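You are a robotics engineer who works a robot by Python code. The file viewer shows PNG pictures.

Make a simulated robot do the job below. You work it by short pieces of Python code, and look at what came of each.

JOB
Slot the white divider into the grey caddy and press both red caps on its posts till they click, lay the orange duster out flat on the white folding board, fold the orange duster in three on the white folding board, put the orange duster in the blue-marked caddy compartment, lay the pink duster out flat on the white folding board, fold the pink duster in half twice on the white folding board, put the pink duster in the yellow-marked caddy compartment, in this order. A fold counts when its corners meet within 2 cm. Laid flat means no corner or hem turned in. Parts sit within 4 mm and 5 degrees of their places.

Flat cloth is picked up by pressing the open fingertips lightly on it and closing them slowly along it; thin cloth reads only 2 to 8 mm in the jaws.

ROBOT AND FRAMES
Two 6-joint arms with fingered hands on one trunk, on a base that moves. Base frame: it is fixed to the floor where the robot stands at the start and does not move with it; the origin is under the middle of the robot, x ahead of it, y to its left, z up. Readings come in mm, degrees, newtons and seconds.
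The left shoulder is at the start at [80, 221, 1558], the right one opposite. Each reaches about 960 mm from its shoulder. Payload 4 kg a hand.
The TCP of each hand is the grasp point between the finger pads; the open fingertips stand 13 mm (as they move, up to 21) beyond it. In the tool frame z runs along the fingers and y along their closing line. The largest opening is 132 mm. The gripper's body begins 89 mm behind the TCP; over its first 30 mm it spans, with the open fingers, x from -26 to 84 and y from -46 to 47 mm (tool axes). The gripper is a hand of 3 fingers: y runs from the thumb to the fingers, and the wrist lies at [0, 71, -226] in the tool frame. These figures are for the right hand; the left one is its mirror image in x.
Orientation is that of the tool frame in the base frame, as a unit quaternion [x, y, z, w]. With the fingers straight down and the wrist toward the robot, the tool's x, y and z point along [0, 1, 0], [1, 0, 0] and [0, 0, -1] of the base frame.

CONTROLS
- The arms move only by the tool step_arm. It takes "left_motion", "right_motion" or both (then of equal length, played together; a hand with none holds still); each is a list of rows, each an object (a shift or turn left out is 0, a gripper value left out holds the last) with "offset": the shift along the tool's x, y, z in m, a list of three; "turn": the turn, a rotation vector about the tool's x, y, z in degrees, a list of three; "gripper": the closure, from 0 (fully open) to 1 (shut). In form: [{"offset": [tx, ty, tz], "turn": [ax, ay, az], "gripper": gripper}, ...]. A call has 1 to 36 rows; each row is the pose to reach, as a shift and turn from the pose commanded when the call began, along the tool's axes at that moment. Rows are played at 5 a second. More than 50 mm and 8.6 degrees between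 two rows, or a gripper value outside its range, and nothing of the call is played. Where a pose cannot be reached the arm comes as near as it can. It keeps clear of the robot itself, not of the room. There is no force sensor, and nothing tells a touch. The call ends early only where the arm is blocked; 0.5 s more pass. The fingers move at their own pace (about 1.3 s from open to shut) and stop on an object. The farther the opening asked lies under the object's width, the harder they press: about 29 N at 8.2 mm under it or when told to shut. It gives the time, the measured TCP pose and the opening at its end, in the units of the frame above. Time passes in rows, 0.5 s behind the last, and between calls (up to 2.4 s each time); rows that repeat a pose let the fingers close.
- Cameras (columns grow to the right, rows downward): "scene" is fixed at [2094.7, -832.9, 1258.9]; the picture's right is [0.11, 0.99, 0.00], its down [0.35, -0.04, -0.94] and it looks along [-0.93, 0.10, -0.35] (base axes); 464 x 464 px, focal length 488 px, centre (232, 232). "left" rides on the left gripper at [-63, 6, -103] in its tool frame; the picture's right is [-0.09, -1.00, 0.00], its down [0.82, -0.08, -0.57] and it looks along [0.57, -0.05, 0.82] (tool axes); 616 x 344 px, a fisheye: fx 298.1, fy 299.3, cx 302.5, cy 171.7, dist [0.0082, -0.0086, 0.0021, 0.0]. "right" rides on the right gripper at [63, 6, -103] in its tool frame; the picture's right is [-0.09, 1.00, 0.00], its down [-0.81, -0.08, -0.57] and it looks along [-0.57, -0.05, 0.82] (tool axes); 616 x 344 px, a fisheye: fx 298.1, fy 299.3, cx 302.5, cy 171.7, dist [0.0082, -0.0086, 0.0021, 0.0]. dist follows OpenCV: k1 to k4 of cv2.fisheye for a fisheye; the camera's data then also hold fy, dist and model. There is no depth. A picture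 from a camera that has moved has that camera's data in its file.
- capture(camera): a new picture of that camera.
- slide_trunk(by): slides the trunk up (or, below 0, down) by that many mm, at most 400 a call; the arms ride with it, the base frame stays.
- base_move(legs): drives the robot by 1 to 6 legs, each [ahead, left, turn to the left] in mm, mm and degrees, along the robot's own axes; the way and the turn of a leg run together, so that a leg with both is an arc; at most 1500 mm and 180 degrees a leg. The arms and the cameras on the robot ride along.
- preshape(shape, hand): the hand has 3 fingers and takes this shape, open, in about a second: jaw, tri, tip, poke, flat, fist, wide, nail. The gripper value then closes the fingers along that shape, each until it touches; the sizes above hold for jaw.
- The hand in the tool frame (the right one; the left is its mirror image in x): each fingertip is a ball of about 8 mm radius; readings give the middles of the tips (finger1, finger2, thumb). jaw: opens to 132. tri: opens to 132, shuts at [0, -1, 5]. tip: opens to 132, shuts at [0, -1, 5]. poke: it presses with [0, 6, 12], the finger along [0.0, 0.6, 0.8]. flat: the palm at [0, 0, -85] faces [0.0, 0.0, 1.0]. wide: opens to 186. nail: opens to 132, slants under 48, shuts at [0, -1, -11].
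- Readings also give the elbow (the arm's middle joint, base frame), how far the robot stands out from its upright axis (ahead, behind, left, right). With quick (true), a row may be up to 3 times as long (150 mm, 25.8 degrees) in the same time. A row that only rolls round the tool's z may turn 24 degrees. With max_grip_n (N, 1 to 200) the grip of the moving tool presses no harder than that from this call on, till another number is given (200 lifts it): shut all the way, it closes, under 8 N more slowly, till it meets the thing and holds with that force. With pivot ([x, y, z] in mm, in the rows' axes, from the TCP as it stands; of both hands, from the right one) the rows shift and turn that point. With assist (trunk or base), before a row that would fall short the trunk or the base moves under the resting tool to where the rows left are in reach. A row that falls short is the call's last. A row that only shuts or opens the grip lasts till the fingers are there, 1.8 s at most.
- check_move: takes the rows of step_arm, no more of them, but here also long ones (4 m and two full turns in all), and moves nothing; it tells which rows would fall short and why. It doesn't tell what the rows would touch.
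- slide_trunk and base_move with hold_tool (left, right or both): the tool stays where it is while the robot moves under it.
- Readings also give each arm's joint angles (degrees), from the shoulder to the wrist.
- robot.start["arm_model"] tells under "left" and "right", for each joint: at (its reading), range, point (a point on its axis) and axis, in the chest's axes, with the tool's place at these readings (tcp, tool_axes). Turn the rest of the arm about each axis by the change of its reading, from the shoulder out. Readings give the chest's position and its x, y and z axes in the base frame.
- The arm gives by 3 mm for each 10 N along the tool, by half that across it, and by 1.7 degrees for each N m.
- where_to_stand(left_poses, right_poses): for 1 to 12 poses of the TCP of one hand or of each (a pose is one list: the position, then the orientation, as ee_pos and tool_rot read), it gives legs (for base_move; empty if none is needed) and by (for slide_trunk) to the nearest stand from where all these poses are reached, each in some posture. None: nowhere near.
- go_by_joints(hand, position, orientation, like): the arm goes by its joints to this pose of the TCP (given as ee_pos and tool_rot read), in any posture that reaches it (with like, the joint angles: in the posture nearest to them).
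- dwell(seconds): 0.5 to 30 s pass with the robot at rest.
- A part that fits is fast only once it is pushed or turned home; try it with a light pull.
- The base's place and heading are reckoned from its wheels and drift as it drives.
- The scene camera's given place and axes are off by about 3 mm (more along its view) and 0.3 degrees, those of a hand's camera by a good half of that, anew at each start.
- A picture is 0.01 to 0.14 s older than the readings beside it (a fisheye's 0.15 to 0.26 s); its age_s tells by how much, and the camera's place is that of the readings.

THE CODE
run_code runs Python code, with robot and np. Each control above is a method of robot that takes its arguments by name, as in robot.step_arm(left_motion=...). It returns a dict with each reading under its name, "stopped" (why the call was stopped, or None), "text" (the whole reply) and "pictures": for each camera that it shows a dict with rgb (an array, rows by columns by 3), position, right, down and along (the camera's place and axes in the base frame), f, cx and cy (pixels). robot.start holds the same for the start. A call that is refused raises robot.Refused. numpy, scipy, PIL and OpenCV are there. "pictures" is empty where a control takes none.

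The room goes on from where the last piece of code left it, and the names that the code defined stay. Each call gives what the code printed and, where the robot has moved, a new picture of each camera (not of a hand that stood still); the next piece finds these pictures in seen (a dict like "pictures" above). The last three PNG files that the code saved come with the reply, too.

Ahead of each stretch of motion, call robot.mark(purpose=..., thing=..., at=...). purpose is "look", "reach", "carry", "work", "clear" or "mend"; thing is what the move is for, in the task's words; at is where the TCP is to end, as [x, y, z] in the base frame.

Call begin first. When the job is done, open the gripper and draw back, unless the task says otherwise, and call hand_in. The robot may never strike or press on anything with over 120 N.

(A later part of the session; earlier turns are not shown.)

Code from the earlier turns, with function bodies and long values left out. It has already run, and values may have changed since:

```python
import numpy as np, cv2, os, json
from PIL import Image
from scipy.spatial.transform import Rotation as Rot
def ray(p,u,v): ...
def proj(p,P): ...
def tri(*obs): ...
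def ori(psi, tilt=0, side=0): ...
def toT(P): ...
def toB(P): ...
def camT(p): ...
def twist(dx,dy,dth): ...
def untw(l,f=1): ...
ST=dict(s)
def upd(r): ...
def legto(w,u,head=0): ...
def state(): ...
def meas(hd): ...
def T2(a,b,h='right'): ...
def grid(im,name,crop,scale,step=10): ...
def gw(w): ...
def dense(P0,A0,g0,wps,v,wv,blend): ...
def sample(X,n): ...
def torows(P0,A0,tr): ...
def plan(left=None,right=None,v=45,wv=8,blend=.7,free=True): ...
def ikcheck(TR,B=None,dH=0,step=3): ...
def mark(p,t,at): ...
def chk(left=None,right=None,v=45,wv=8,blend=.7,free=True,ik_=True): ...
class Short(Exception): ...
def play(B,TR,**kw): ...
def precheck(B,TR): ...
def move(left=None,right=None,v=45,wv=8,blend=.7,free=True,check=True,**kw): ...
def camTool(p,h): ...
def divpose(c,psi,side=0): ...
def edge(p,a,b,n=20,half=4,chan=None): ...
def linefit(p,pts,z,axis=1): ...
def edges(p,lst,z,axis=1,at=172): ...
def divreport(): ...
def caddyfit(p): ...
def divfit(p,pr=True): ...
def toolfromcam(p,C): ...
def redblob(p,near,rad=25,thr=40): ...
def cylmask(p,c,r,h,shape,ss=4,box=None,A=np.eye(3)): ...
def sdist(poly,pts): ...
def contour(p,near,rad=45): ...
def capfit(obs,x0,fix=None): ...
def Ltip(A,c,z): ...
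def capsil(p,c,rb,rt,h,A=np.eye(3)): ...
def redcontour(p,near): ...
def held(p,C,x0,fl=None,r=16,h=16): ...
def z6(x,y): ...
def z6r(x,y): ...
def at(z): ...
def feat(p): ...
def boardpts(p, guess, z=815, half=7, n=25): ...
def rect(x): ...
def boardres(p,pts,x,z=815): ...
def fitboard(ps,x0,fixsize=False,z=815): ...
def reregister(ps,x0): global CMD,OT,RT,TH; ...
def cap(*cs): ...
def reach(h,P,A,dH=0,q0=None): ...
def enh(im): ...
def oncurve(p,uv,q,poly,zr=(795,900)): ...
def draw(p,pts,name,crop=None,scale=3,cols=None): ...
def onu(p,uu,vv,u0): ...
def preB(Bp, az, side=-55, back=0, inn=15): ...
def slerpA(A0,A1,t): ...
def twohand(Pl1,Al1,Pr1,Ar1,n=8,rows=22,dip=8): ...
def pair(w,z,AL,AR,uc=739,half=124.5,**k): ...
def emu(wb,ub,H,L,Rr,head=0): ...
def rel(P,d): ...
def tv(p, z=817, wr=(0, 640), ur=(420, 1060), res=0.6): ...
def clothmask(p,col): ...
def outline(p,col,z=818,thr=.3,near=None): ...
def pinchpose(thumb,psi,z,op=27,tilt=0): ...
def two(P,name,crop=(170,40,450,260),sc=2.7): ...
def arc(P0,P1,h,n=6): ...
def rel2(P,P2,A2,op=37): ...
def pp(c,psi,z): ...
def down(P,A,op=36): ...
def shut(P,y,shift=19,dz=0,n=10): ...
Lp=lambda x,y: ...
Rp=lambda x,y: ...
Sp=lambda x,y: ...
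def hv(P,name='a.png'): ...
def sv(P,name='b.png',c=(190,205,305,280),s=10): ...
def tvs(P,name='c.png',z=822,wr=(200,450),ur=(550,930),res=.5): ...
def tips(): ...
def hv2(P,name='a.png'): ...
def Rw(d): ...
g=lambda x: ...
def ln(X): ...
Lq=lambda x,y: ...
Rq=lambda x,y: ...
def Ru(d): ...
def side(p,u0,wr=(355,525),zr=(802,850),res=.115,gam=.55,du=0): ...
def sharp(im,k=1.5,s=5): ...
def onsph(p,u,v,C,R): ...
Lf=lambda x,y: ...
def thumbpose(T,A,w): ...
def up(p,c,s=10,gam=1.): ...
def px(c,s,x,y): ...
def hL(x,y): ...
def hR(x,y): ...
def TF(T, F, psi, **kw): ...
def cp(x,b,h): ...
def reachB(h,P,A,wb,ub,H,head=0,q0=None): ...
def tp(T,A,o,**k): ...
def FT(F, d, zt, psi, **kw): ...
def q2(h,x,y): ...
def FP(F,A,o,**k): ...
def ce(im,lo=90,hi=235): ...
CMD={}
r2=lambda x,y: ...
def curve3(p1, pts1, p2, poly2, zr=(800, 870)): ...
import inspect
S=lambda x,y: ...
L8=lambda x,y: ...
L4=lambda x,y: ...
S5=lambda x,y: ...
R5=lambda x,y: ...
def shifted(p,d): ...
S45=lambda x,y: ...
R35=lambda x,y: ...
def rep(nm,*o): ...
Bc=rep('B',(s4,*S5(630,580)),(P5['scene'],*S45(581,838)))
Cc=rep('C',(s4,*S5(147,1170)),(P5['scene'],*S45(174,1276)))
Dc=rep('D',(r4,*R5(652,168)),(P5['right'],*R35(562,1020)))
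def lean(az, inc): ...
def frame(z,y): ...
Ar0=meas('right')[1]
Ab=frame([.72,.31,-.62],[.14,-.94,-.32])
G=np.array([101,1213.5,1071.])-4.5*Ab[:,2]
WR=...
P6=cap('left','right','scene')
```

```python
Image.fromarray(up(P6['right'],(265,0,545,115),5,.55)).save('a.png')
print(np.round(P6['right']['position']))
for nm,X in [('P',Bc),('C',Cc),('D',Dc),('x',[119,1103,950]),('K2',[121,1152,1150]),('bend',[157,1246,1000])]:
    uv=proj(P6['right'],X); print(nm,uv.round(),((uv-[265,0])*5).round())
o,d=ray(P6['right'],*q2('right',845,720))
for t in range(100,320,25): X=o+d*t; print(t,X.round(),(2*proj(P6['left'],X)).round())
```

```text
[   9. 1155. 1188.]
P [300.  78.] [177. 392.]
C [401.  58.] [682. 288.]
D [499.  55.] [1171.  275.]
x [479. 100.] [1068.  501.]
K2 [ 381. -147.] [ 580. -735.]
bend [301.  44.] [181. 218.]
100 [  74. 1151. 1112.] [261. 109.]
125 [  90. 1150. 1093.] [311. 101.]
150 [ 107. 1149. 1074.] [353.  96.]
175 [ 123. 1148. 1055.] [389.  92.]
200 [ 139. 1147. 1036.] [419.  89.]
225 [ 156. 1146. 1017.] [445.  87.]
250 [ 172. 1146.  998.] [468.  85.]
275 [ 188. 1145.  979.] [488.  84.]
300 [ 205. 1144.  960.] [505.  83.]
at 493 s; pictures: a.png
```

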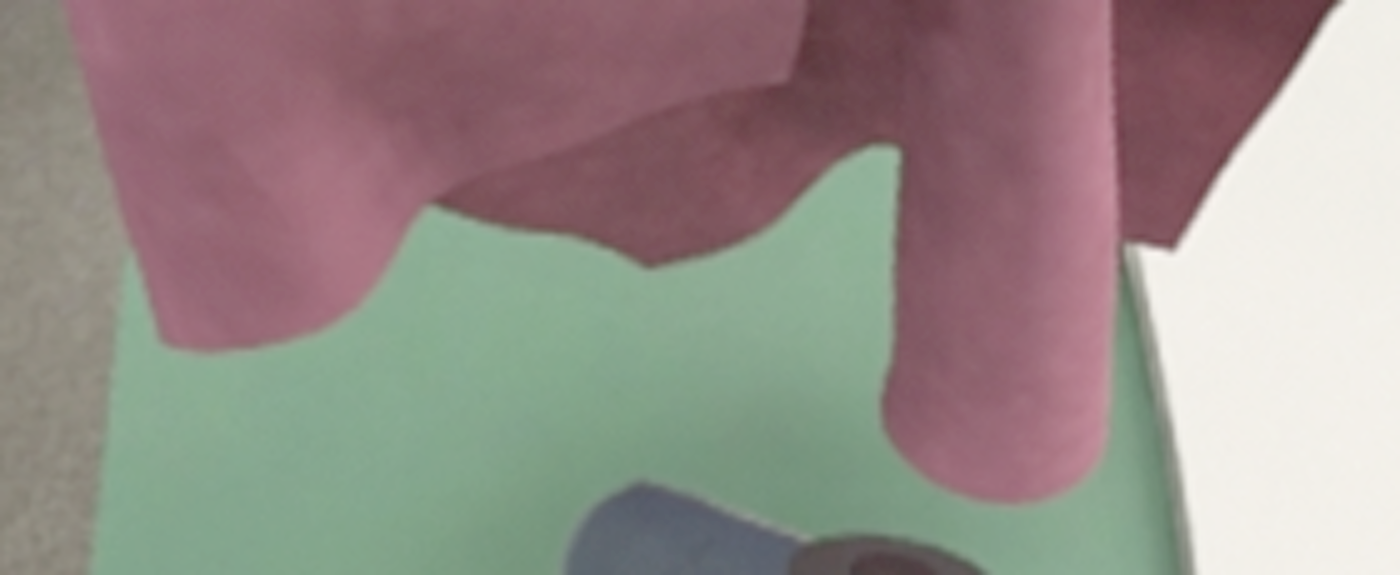

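```python
R5b=lambda x,y: px((265,0),5,x,y); S4=lambda x,y: px((230,20),4,x,y)
for r_ in [(165,342),(230,352),(355,305)]:
    print(tri((P6['right'],*R5b(*r_)),(P6['scene'],*S4(471,743))))
print(meas('right')[0], G)
```

```text
(array([  85. , 1213. , 1068.9]), [2.0, 2.0])
(array([  84.6, 1206.7, 1066.8]), [1.6, 1.6])
(array([  86.6, 1194.5, 1064.6]), [4.2, 4.2])
[  38.9 1200.2 1080.5] [  97.8 1212.1 1073.8]
at 493 s; pictures: none, as the robot has not moved
```

```python
G=np.array([103,1205,1074.])-4.5*Ab[:,2]
mark('reach','pink duster, fold below the snag',G)
move(right=[dict(p=G,A=Ab,v=22),dict(g=1,n=4),dict(n=1.5)],v=22,free=['right'])
dtug=np.array([-53,28,-131.])/144
mark('work','pink duster, pull the snag free',G+dtug*50)
move(right=[dict(p=G+dtug*50,A=Ab)],v=10,free=False)
P7=cap('left','right','scene')
hv2(P7,'a.png'); sv(P7,'b.png',c=(230,20,440,380),s=3.6)
```

```text
right at [  99.  1202.8 1077. ] err [-0.7 -0.8  0.2] rot [-0.1  0.  -0.2] w 9.4 H 1556.0 t 496.6
  right at [  82.7 1211.7 1030.9] err [ 1.3 -1.6 -0.4] rot [-0.1  0.  -0.2] w 8.1 H 1556.0 t 499.1
at 500 s; pictures: scene, right, a.png, b.png
```

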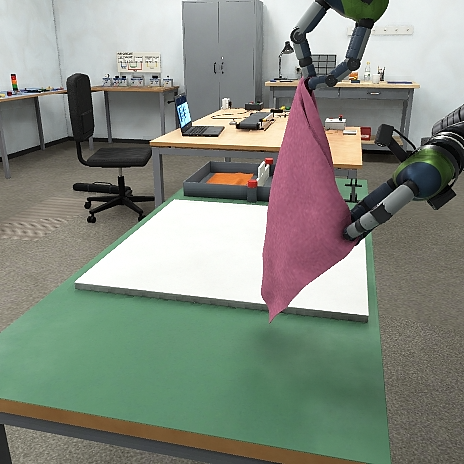

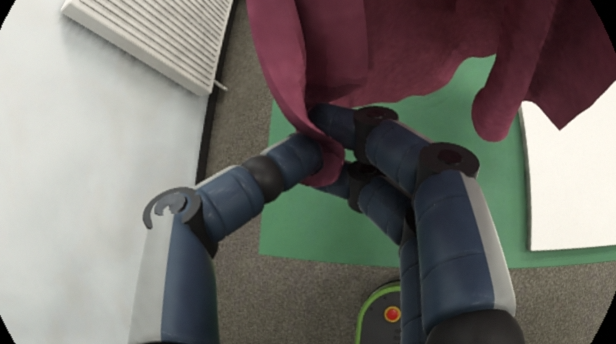

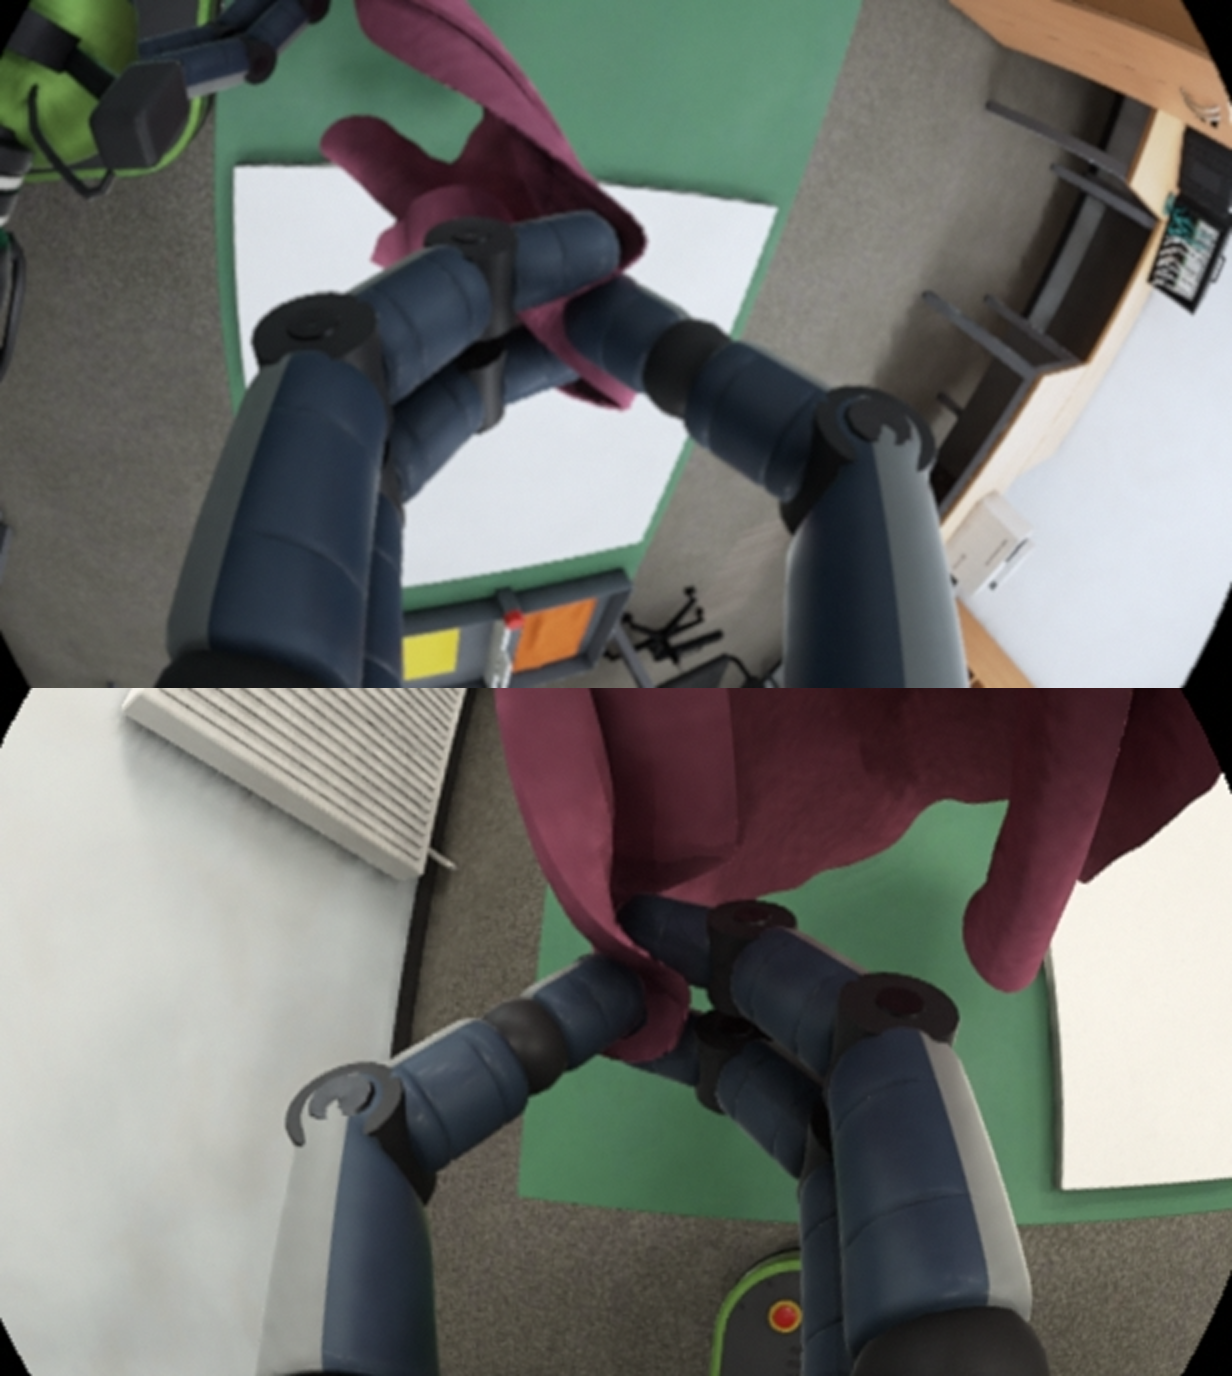

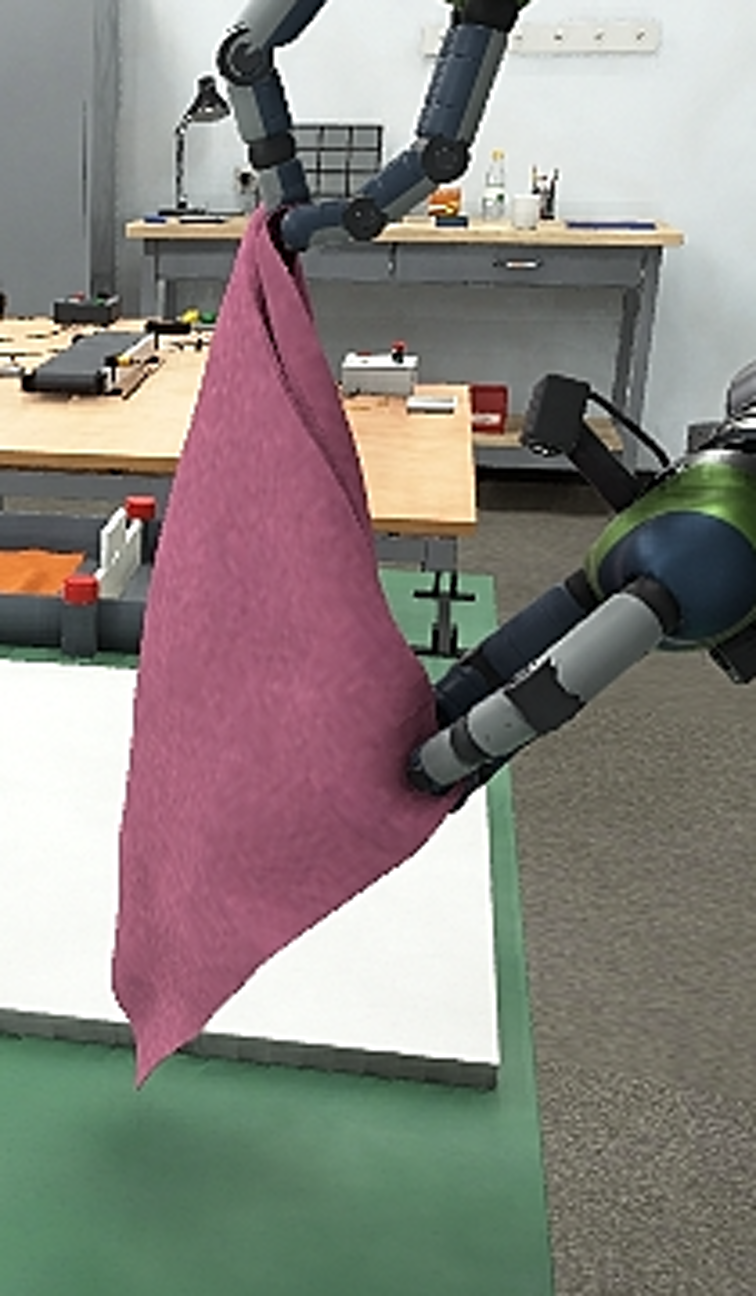

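```python
Pr,Ar=CMD['right']; Pl,Al=meas('left')
Ad=ori(-145,0,-48)
WR=[dict(p=Pr+[2,-2,6],A=Ar,g=gw(45),n=2.5),dict(p=Pr+[-50,-22,25],A=Ar,n=2.5),dict(p=[20,1080,1030],A=slerpA(Ar,Ad,.27),n=4),dict(p=[105,975,995],A=slerpA(Ar,Ad,.66),n=5.5),dict(p=[205,990,975],A=Ad,g=gw(60),n=5)]
WL=[dict(p=Pl,A=Al,n=7),dict(p=[152,1142,1260],A=lean(10,28)@ori(-148),n=9)]
mark('reach','pink duster, second corner',[190,1070,950])
move(left=WL,right=WR)
P8=cap('left','right','scene')
hv2(P8,'a.png'); sv(P8,'b.png',c=(200,10,410,370),s=3.6)
```

```text
left at [ 151.8 1141.  1260.6] err [-0.2 -1.   0.6] rot [0.2 0.2 0. ] w 6.5 H 1556.0 t 504.9
  right at [204.1 990.  976.3] err [-0.9 -0.   1.3] rot [-0.   0.2  0.3] w 58.9 H 1556.0 t 504.9
at 505 s; pictures: scene, right, left, a.png, b.png
```

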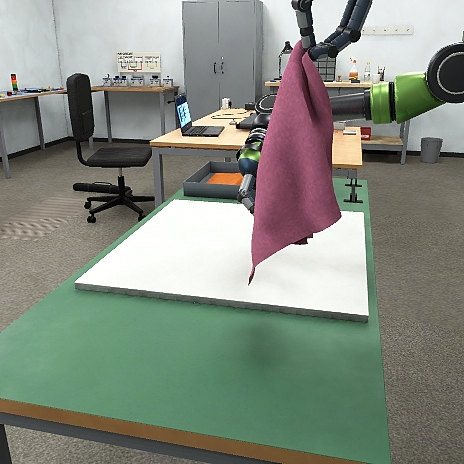

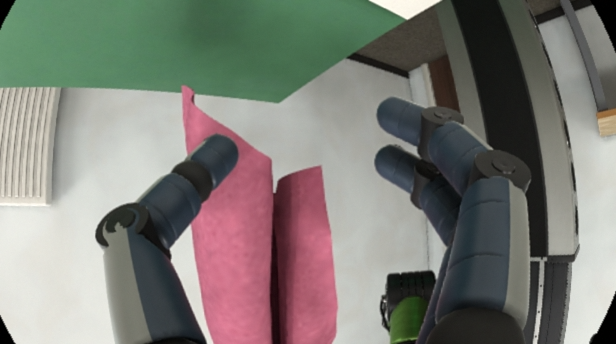

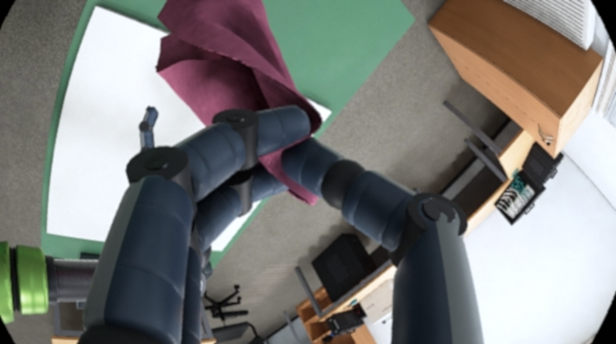

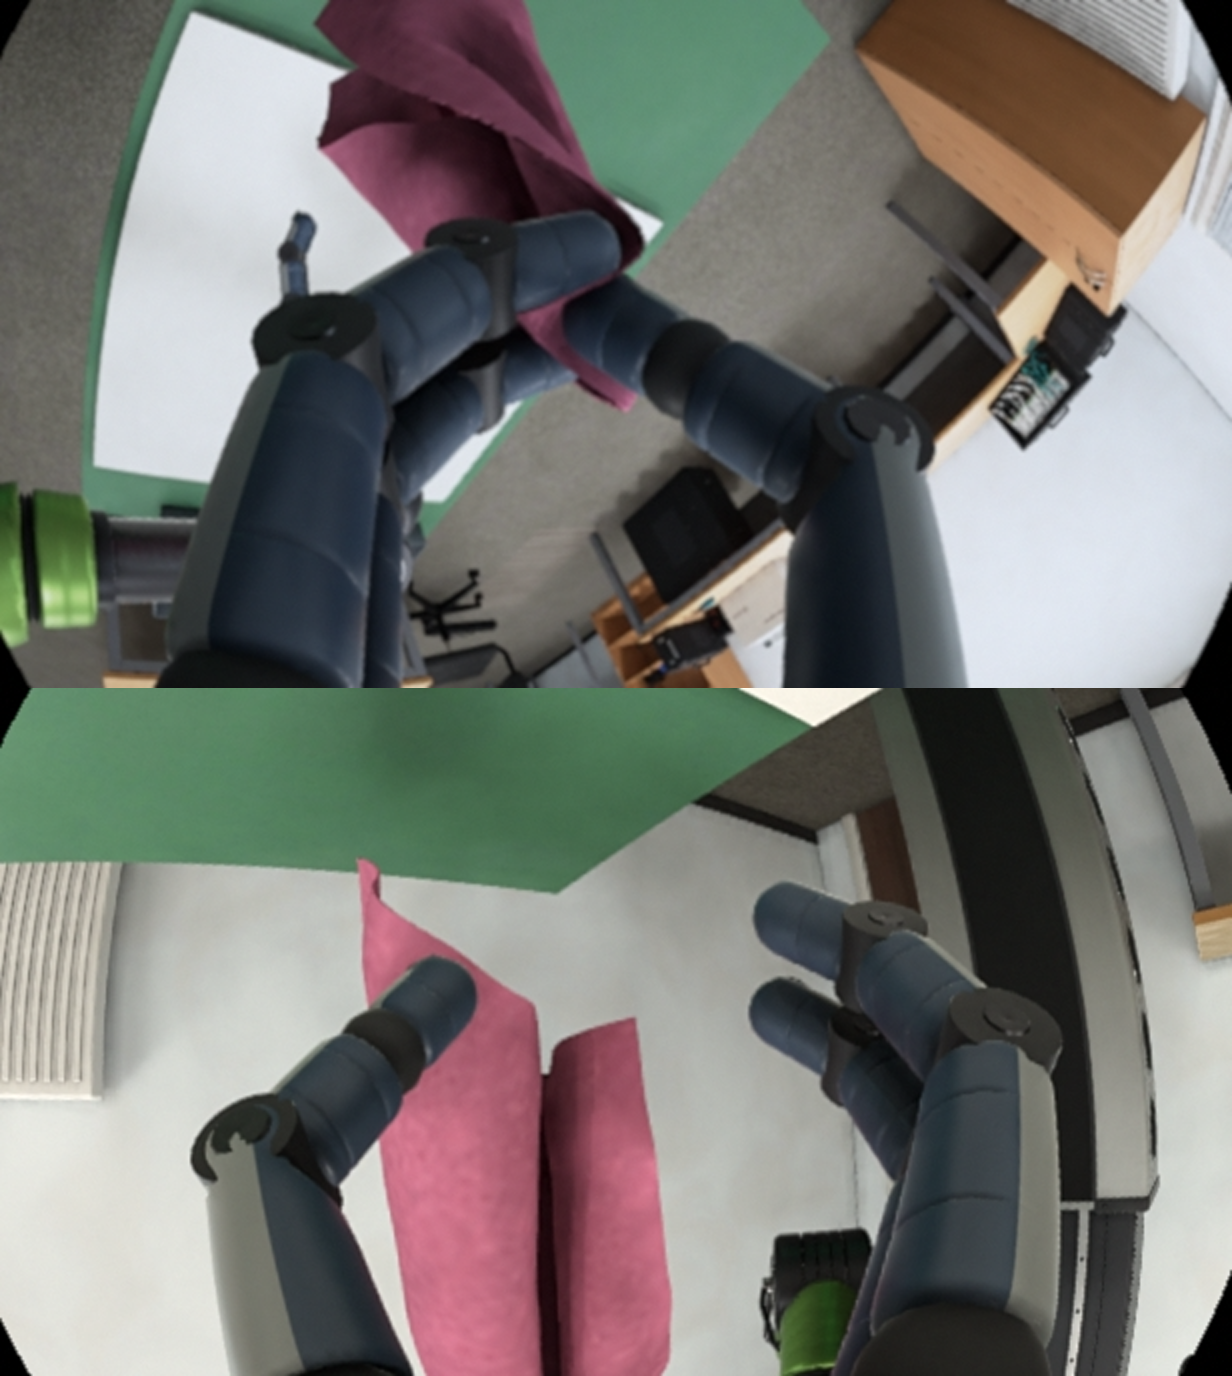

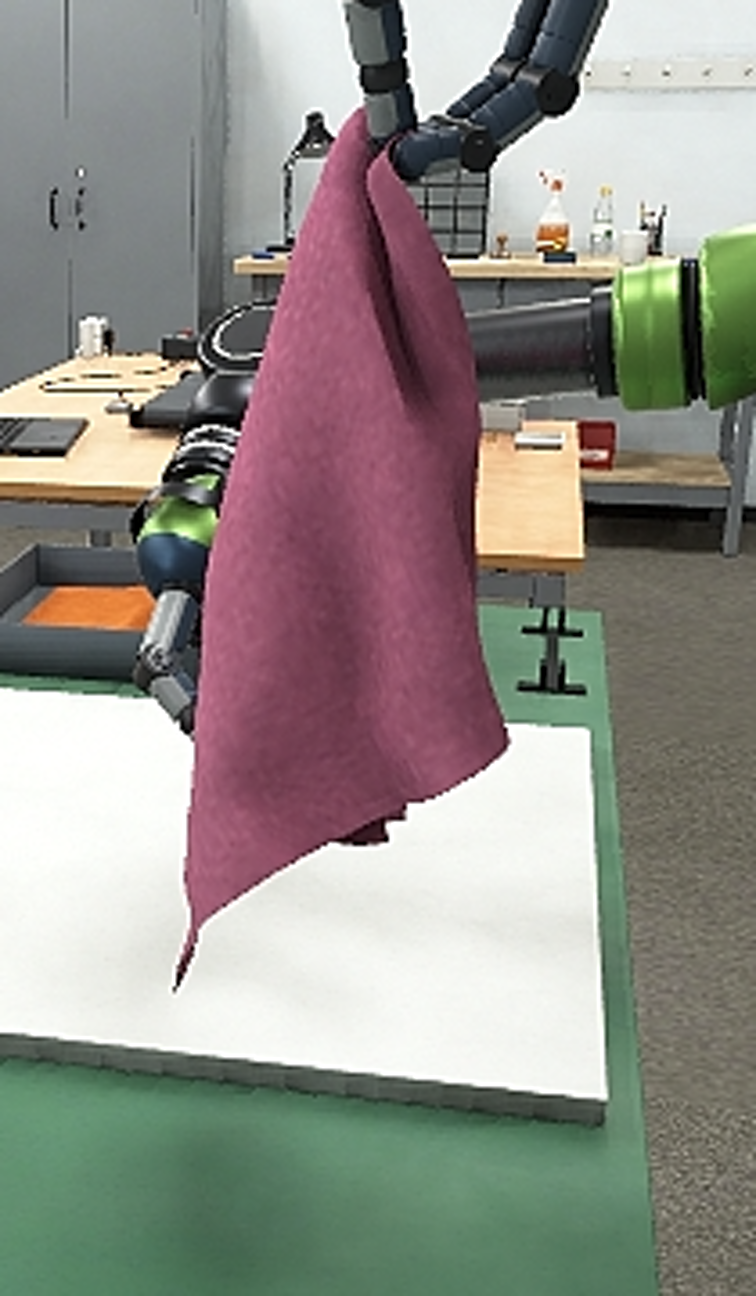

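```python
P8=cap('left','right','scene')
Image.fromarray(up(P8['right'],(160,70,400,344),4,.8)[::-1,::-1]).save('a.png')
Image.fromarray(up(P8['scene'],(240,190,360,295),9,.6)).save('b.png')
Image.fromarray(up(P8['left'],(130,0,330,150),6,.55)).save('c.png')
pin=meas('left')[0]+[2,0,-4]
S36=lambda x,y: px((200,10),3.6,x,y)
for l in [(320,143),(331,85),(316,22)]:
    rep('D?%s'%(l,),(P8['right'],*q2('right',636,1018)),(P8['left'],*q2('left',*l)))
    for s in [(405,818),(388,840),(510,742)]:
        X,e=tri((P8['scene'],*S36(*s)),(P8['left'],*q2('left',*l)))
        if e[0]<5: print('   scene',s,X,e,round(np.linalg.norm(X-pin)))
for s in [(405,818),(388,840)]:
    for r_ in [(636,1018),(535,1005),(555,1048)]: rep('%s %s'%(s,r_),(P8['right'],*q2('right',*r_)),(P8['scene'],*S36(*s)))
rep('C',(P8['right'],*q2('right',360,859)),(P8['scene'],*S36(175,993)))
```

```text
D?(320, 143) [ 157.4 1035.9  970.9] [6.1, 6.1] 304
D?(331, 85) [ 142.3 1068.8  965.5] [0.6, 0.6] 300
   scene (405, 818) [ 138.5 1069.7  966.2] [4.1, 4.1] 299
   scene (388, 840) [ 143.7 1065.2  952.3] [1.7, 1.7] 314
D?(316, 22) [ 117.  1101.3  959.6] [1.3, 1.3] 302
(405, 818) (636, 1018) [ 135.5 1075.   965.7] [2.0, 2.0] 299
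(405, 818) (535, 1005) [ 148.1 1103.3  965.1] [19.6, 19.6] 294
(405, 818) (555, 1048) [ 139.3 1121.5  976.8] [10.9, 10.9] 281
(388, 840) (636, 1018) [ 138.3 1078.7  960.9] [4.3, 4.3] 303
(388, 840) (535, 1005) [ 150.2 1109.7  960.5] [13.7, 13.7] 298
(388, 840) (555, 1048) [ 141.6 1126.7  972.5] [5.0, 5.0] 285
C [ 232.8 1125.   890.7] [1.3, 1.3] 375
at 506 s; pictures: a.png, b.png, c.png
```

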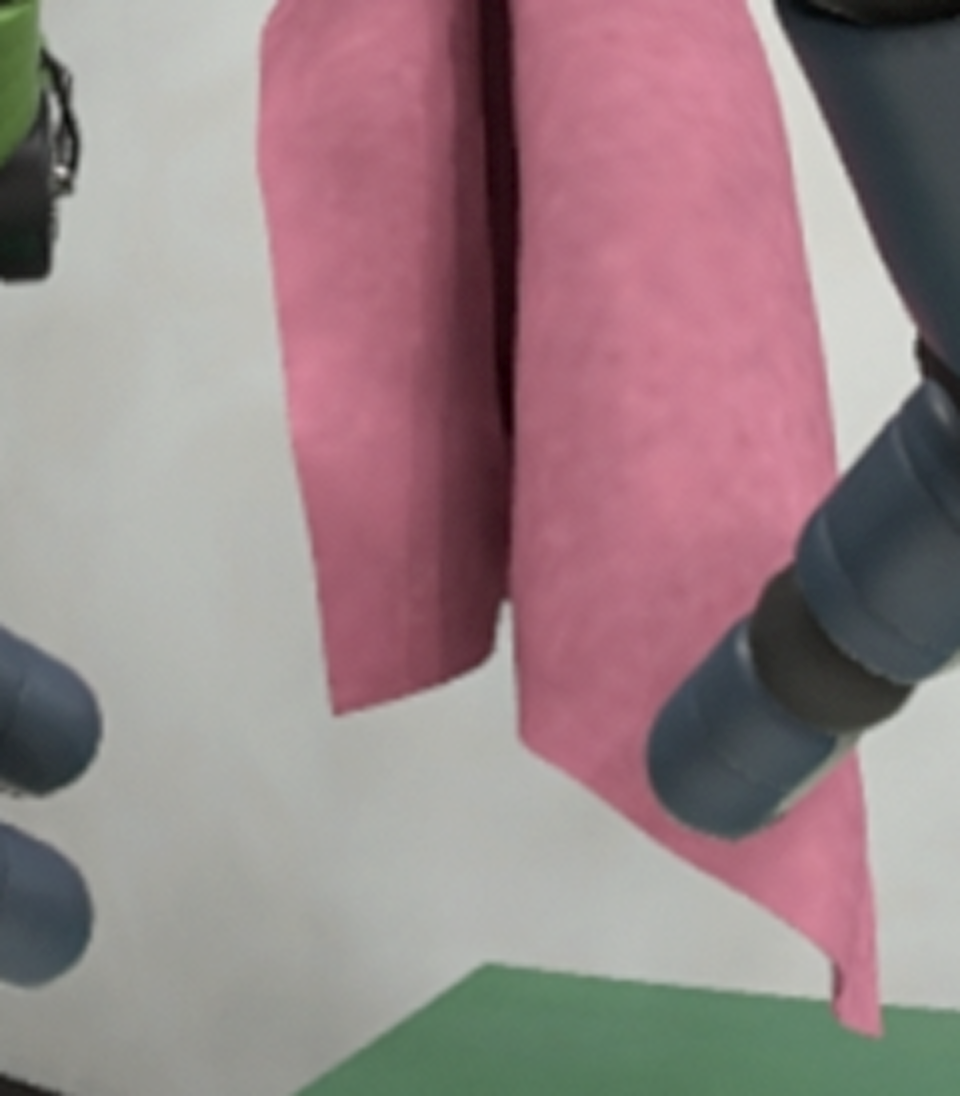

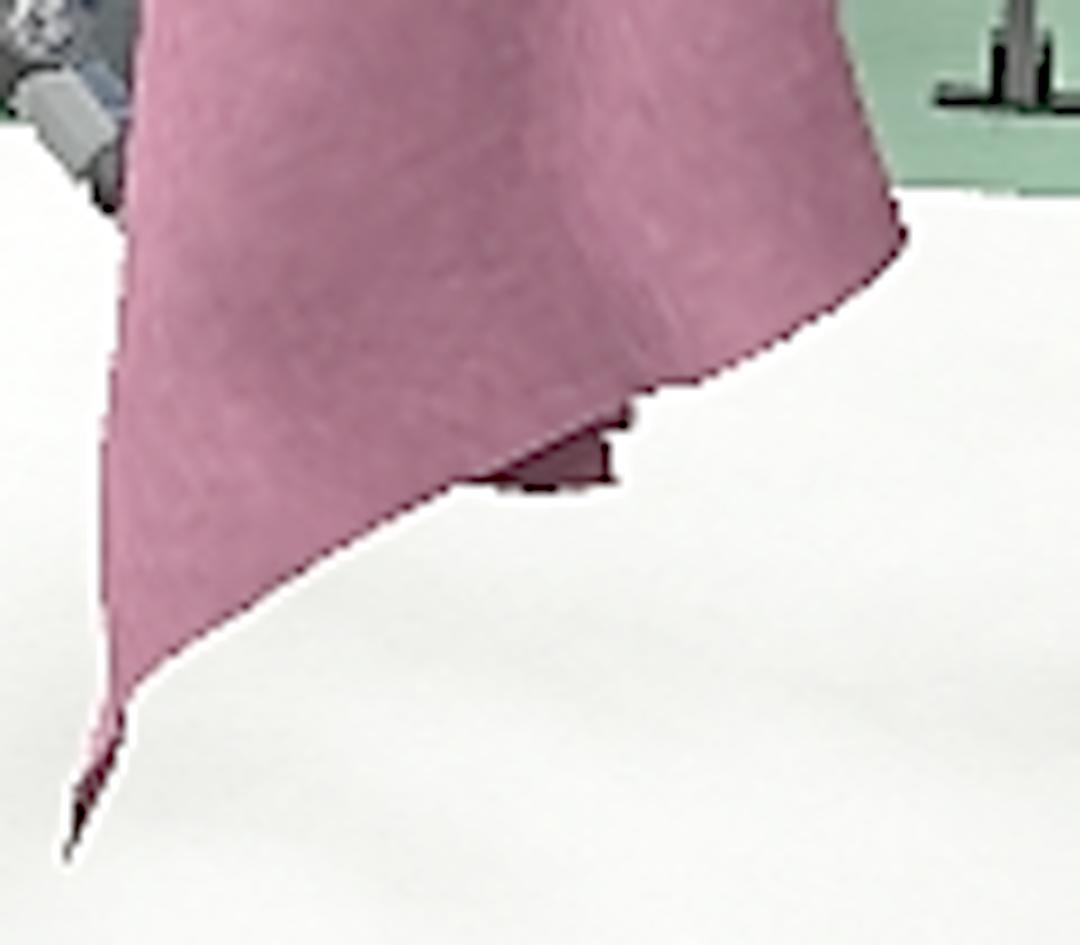

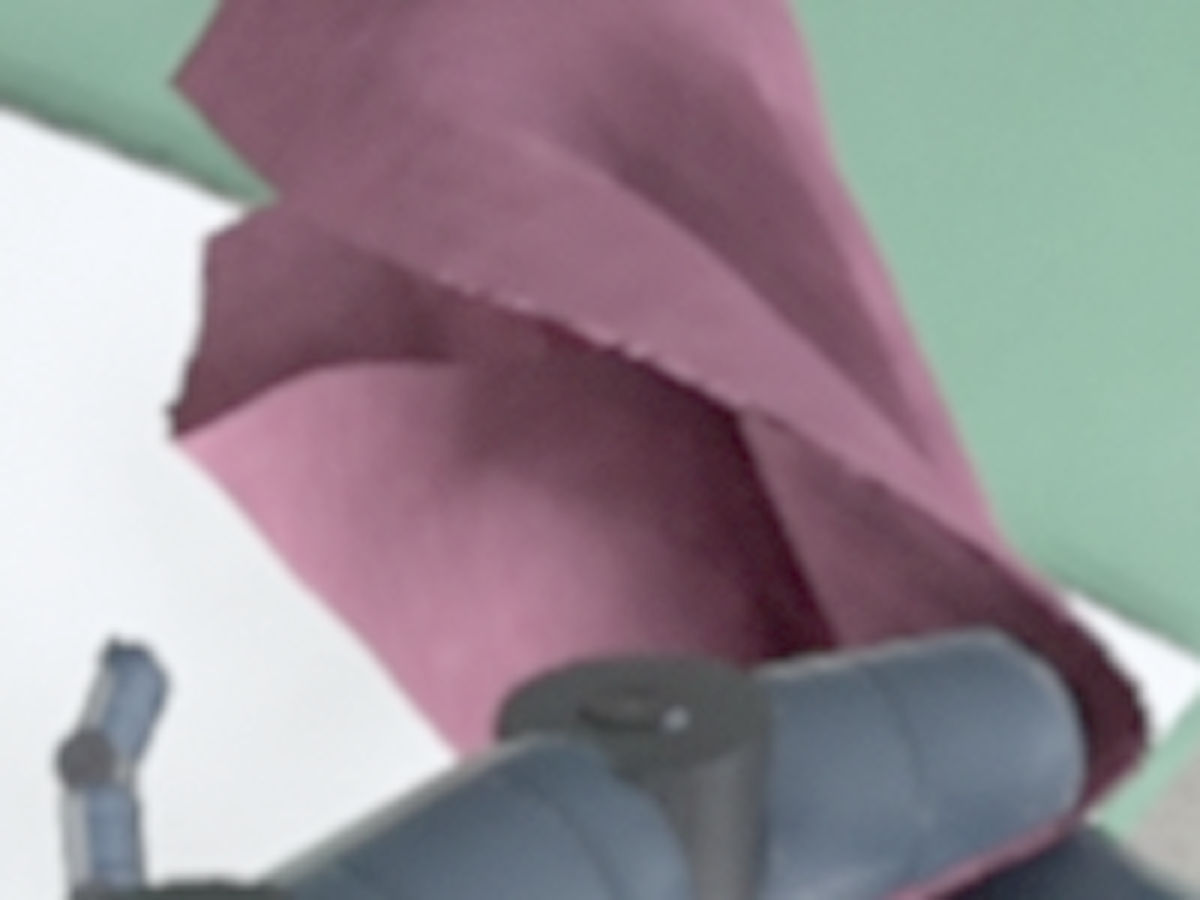

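```python
rep('bulge',(P8['right'],*q2('right',672,1320)),(P8['left'],*q2('left',320,143)))
Ad=ori(-152,0,-48); Gd=np.array([137,1086,980.])-4.5*Ad[:,2]
print(reach('right',Gd,Ad))
mark('reach','pink duster, second corner',Gd)
move(right=[dict(p=[160,1020,984],A=Ad,g=gw(38)),dict(p=Gd+[0,-30,0],A=Ad,g=gw(34))],v=22)
tips()
P9=cap('left','right','scene')
hv2(P9,'a.png')
```

```text
bulge [ 126.4 1079.6 1086.2] [0.0, 0.0] 183
([-4.0, 6.0, 0.0, 82.0, 58.0, -68.0, 161.0], 0.0)
  right at [ 138.3 1054.9  983.2] err [-0.2  1.9  0.2] rot [ 0.2  0.  -0.4] w 34.7 H 1556.0 t 508.7
left [[145.5, 1147.7, 1252.8], [154.9, 1126.7, 1255.1], [153.8, 1141.1, 1262.0]]
right [[118.0, 1039.4, 970.5], [110.6, 1052.8, 988.4], [160.0, 1070.0, 980.6]]
at 509 s; pictures: scene, right, a.png
```

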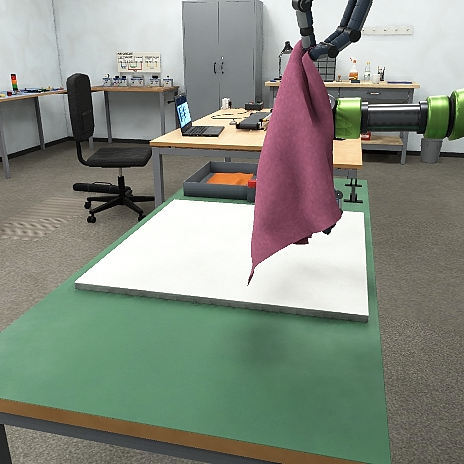

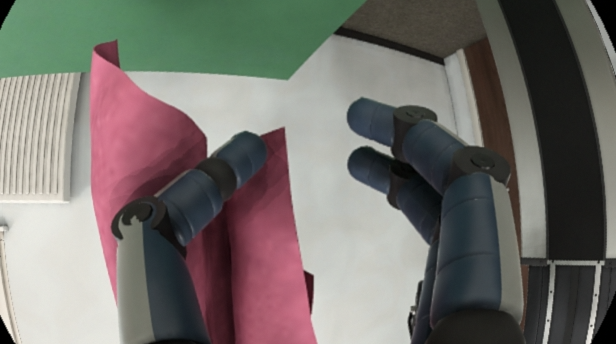

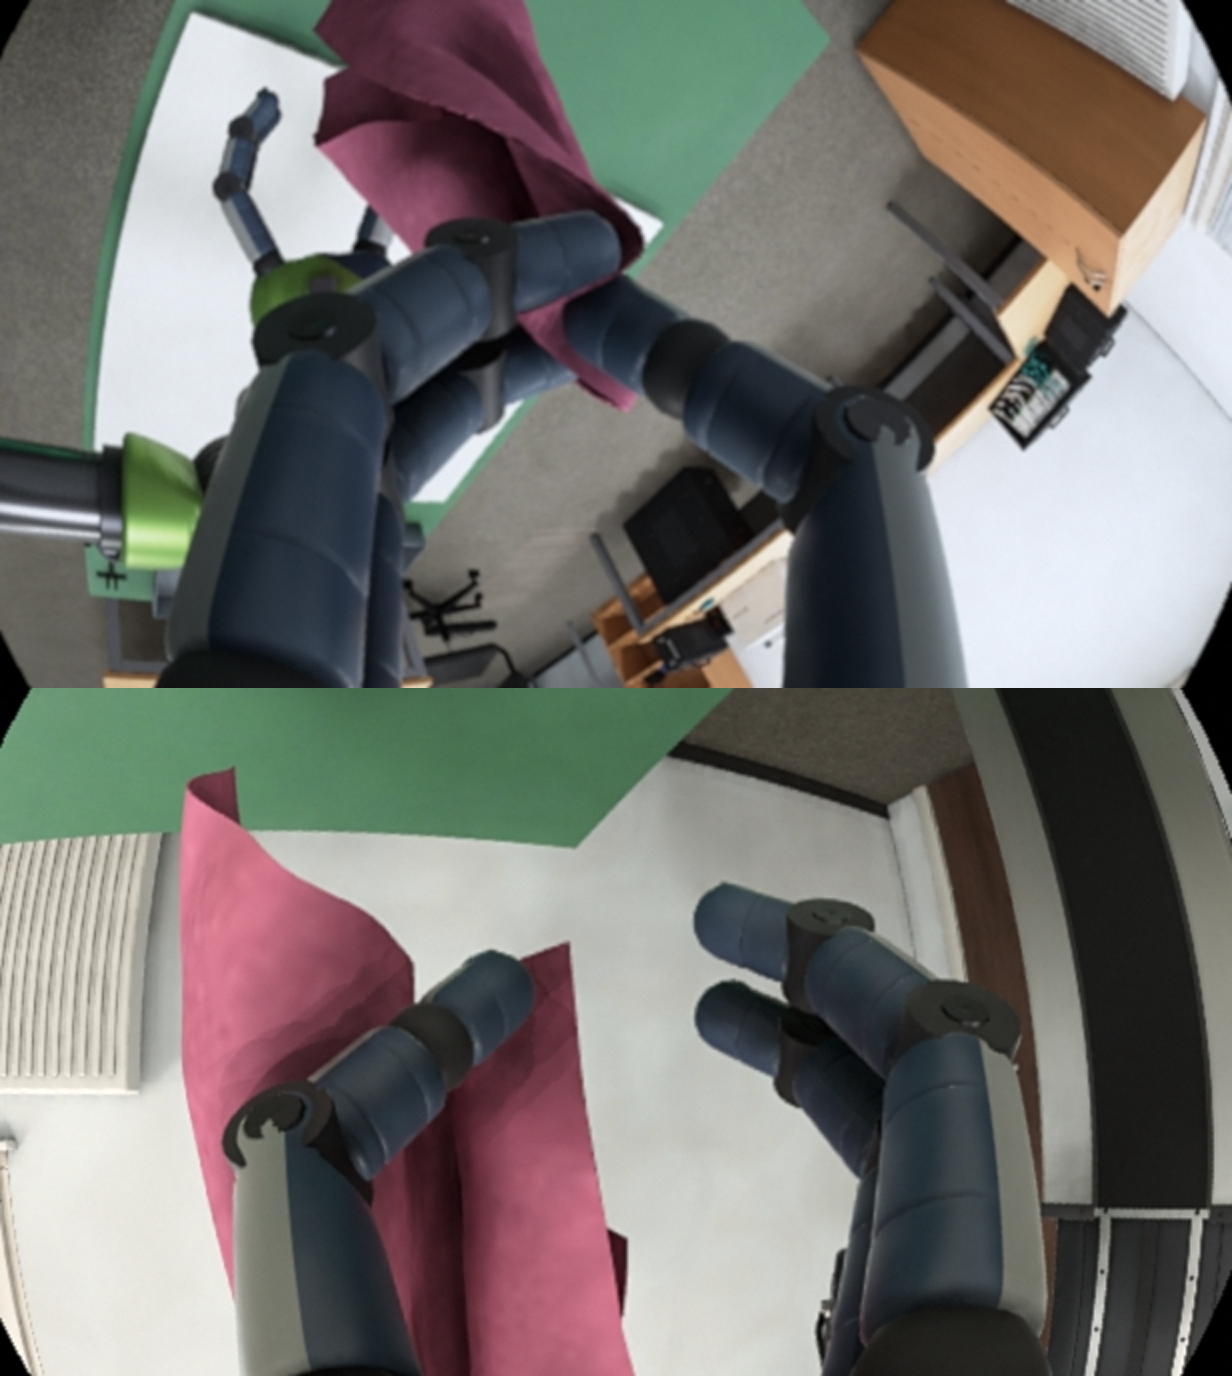

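```python
P9=cap('left','right','scene')
Image.fromarray(up(P9['right'],(170,80,390,260),5,.7)).save('a.png')
Dn=rep('D',(P9['right'],*q2('right',569,941)),(P8['right'],*q2('right',636,1018)),(P9['left'],*q2('left',326,80)))
rep('D rr',(P9['right'],*q2('right',569,941)),(P8['right'],*q2('right',636,1018)))
rep('lobe',(P9['right'],*q2('right',412,965)),(P8['right'],*q2('right',535,1005)))
rep('B',(P9['right'],*q2('right',627,1238)),(P9['scene'],*S36(510,742)),(P9['left'],*q2('left',314,28)))
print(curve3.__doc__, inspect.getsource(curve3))
```

```text
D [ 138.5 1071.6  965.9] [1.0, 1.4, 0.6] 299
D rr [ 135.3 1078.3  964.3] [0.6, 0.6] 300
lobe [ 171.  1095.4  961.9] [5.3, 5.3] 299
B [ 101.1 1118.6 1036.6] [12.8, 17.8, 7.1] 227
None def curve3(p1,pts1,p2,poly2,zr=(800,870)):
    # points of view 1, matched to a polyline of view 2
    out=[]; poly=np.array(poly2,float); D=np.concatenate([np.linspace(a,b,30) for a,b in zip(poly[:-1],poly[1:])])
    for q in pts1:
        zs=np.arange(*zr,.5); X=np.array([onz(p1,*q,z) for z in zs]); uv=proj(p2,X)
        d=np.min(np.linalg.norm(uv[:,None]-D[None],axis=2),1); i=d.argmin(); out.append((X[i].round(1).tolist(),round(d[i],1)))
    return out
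at 509 s; pictures: a.png
```

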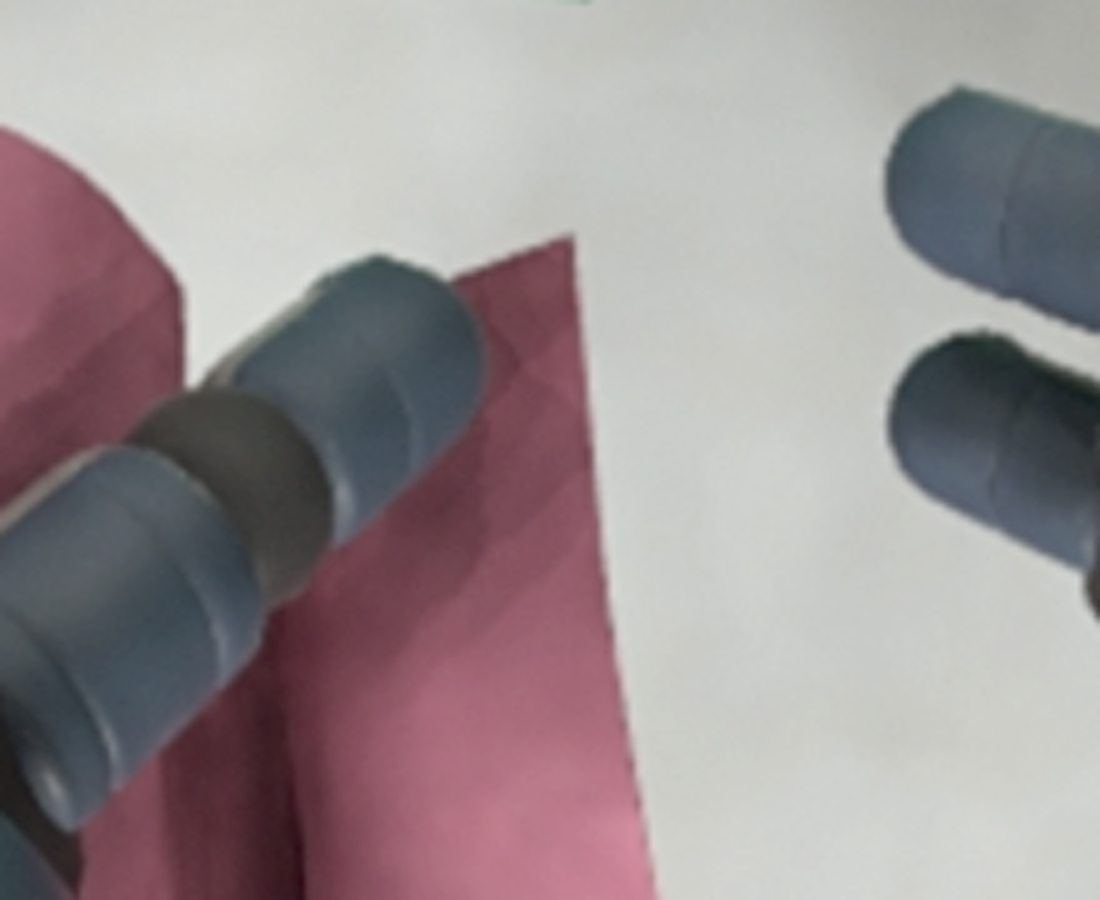

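```python
Gd=np.array([138.5,1089.5,980.])-4.5*Ad[:,2]
mark('reach','pink duster, second corner',Gd)
move(right=[dict(p=Gd+[-2,-12,0],A=Ad,g=gw(26),n=2.5),dict(p=Gd,A=Ad,g=gw(18),n=2.5),dict(g=1,n=2.5),dict(n=1.5)])
P10=cap('left','right','scene')
hv2(P10,'a.png')
```

```text
right at [ 139.3 1086.   982.9] err [-0.7 -0.6 -0.1] rot [-0.4 -0.1  0.2] w 3.3 H 1556.0 t 512.0
at 512 s; pictures: scene, right, a.png
```

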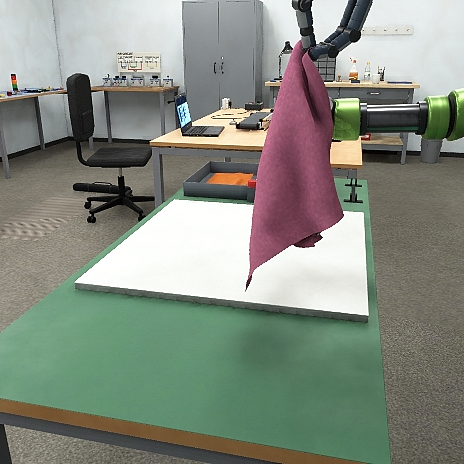

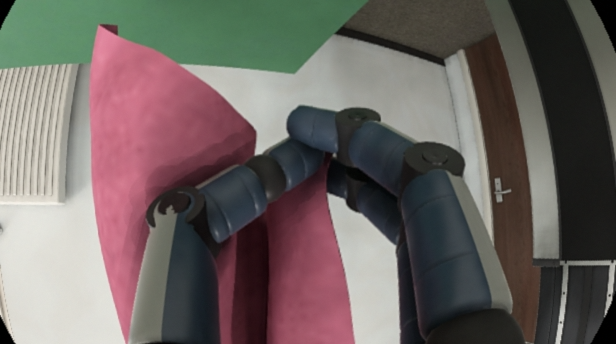

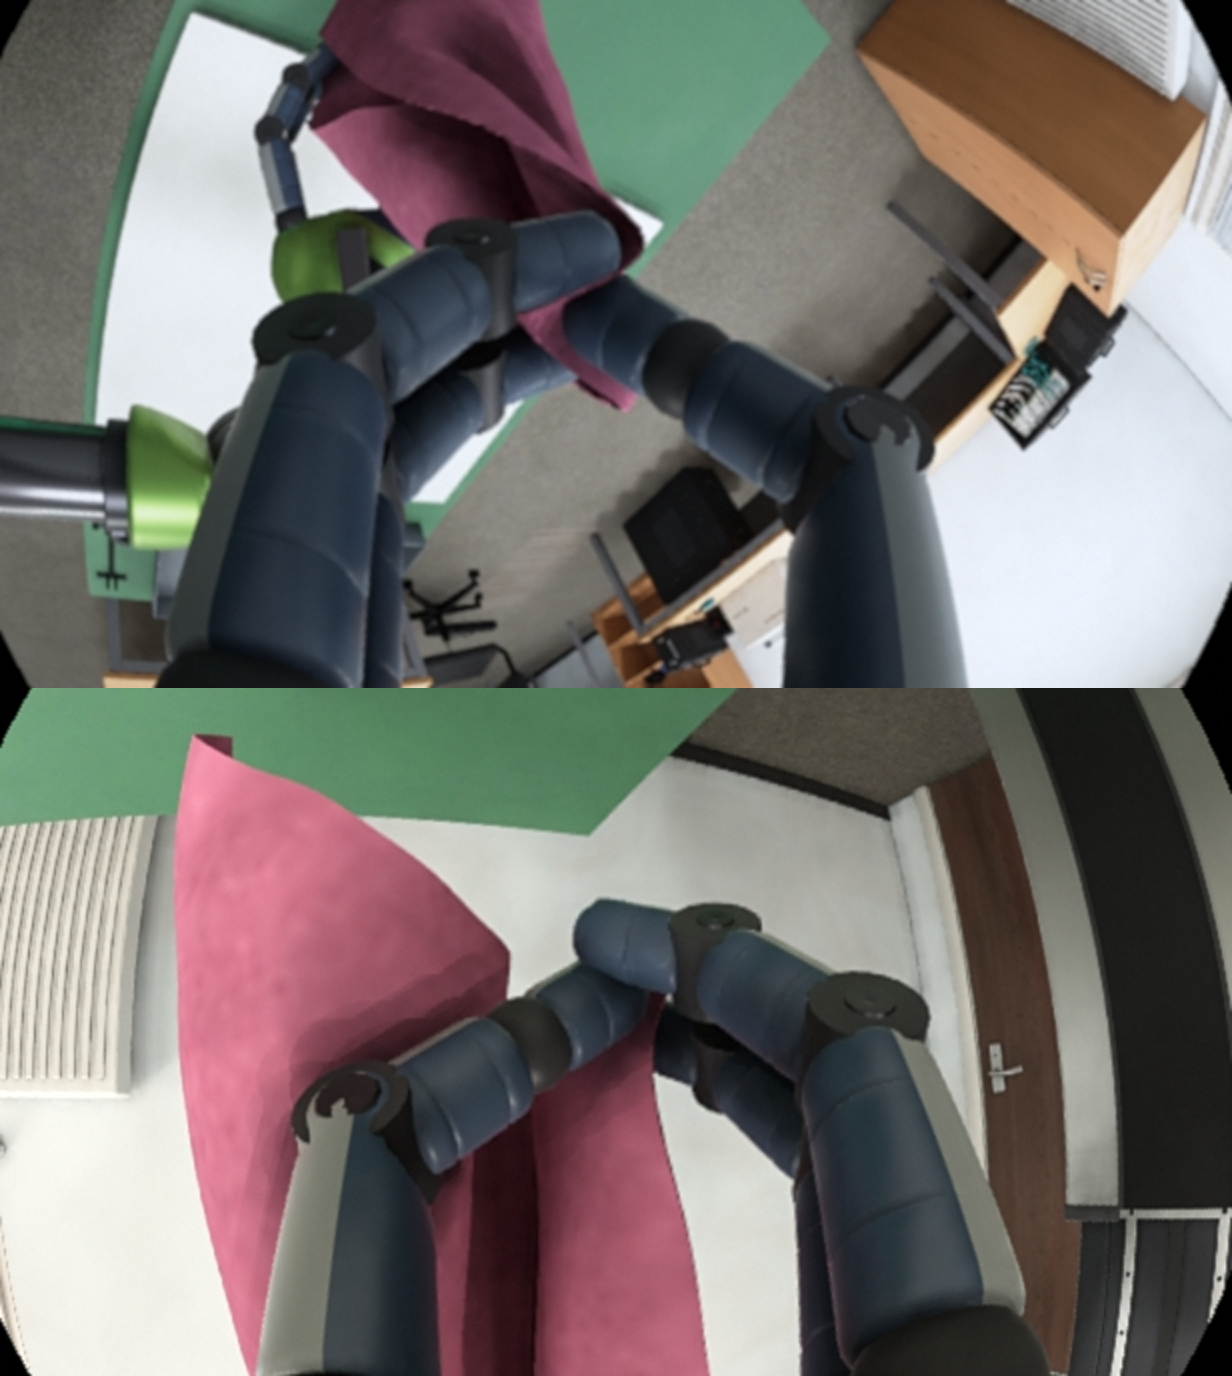

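```python
P10=cap('left','right','scene')
Image.fromarray(up(P10['right'],(240,90,400,230),7,.6)).save('a.png')
Image.fromarray(up(P10['scene'],(270,200,350,265),12,.55)).save('b.png')
Image.fromarray(up(P10['left'],(120,0,220,90),10,.55)).save('c.png')
tips()
```

```text
left [[145.5, 1147.7, 1252.8], [154.9, 1126.7, 1255.1], [153.8, 1141.1, 1262.0]]
right [[141.9, 1080.0, 972.6], [130.7, 1092.6, 989.4], [141.2, 1086.2, 983.6]]
at 513 s; pictures: a.png, b.png, c.png
```

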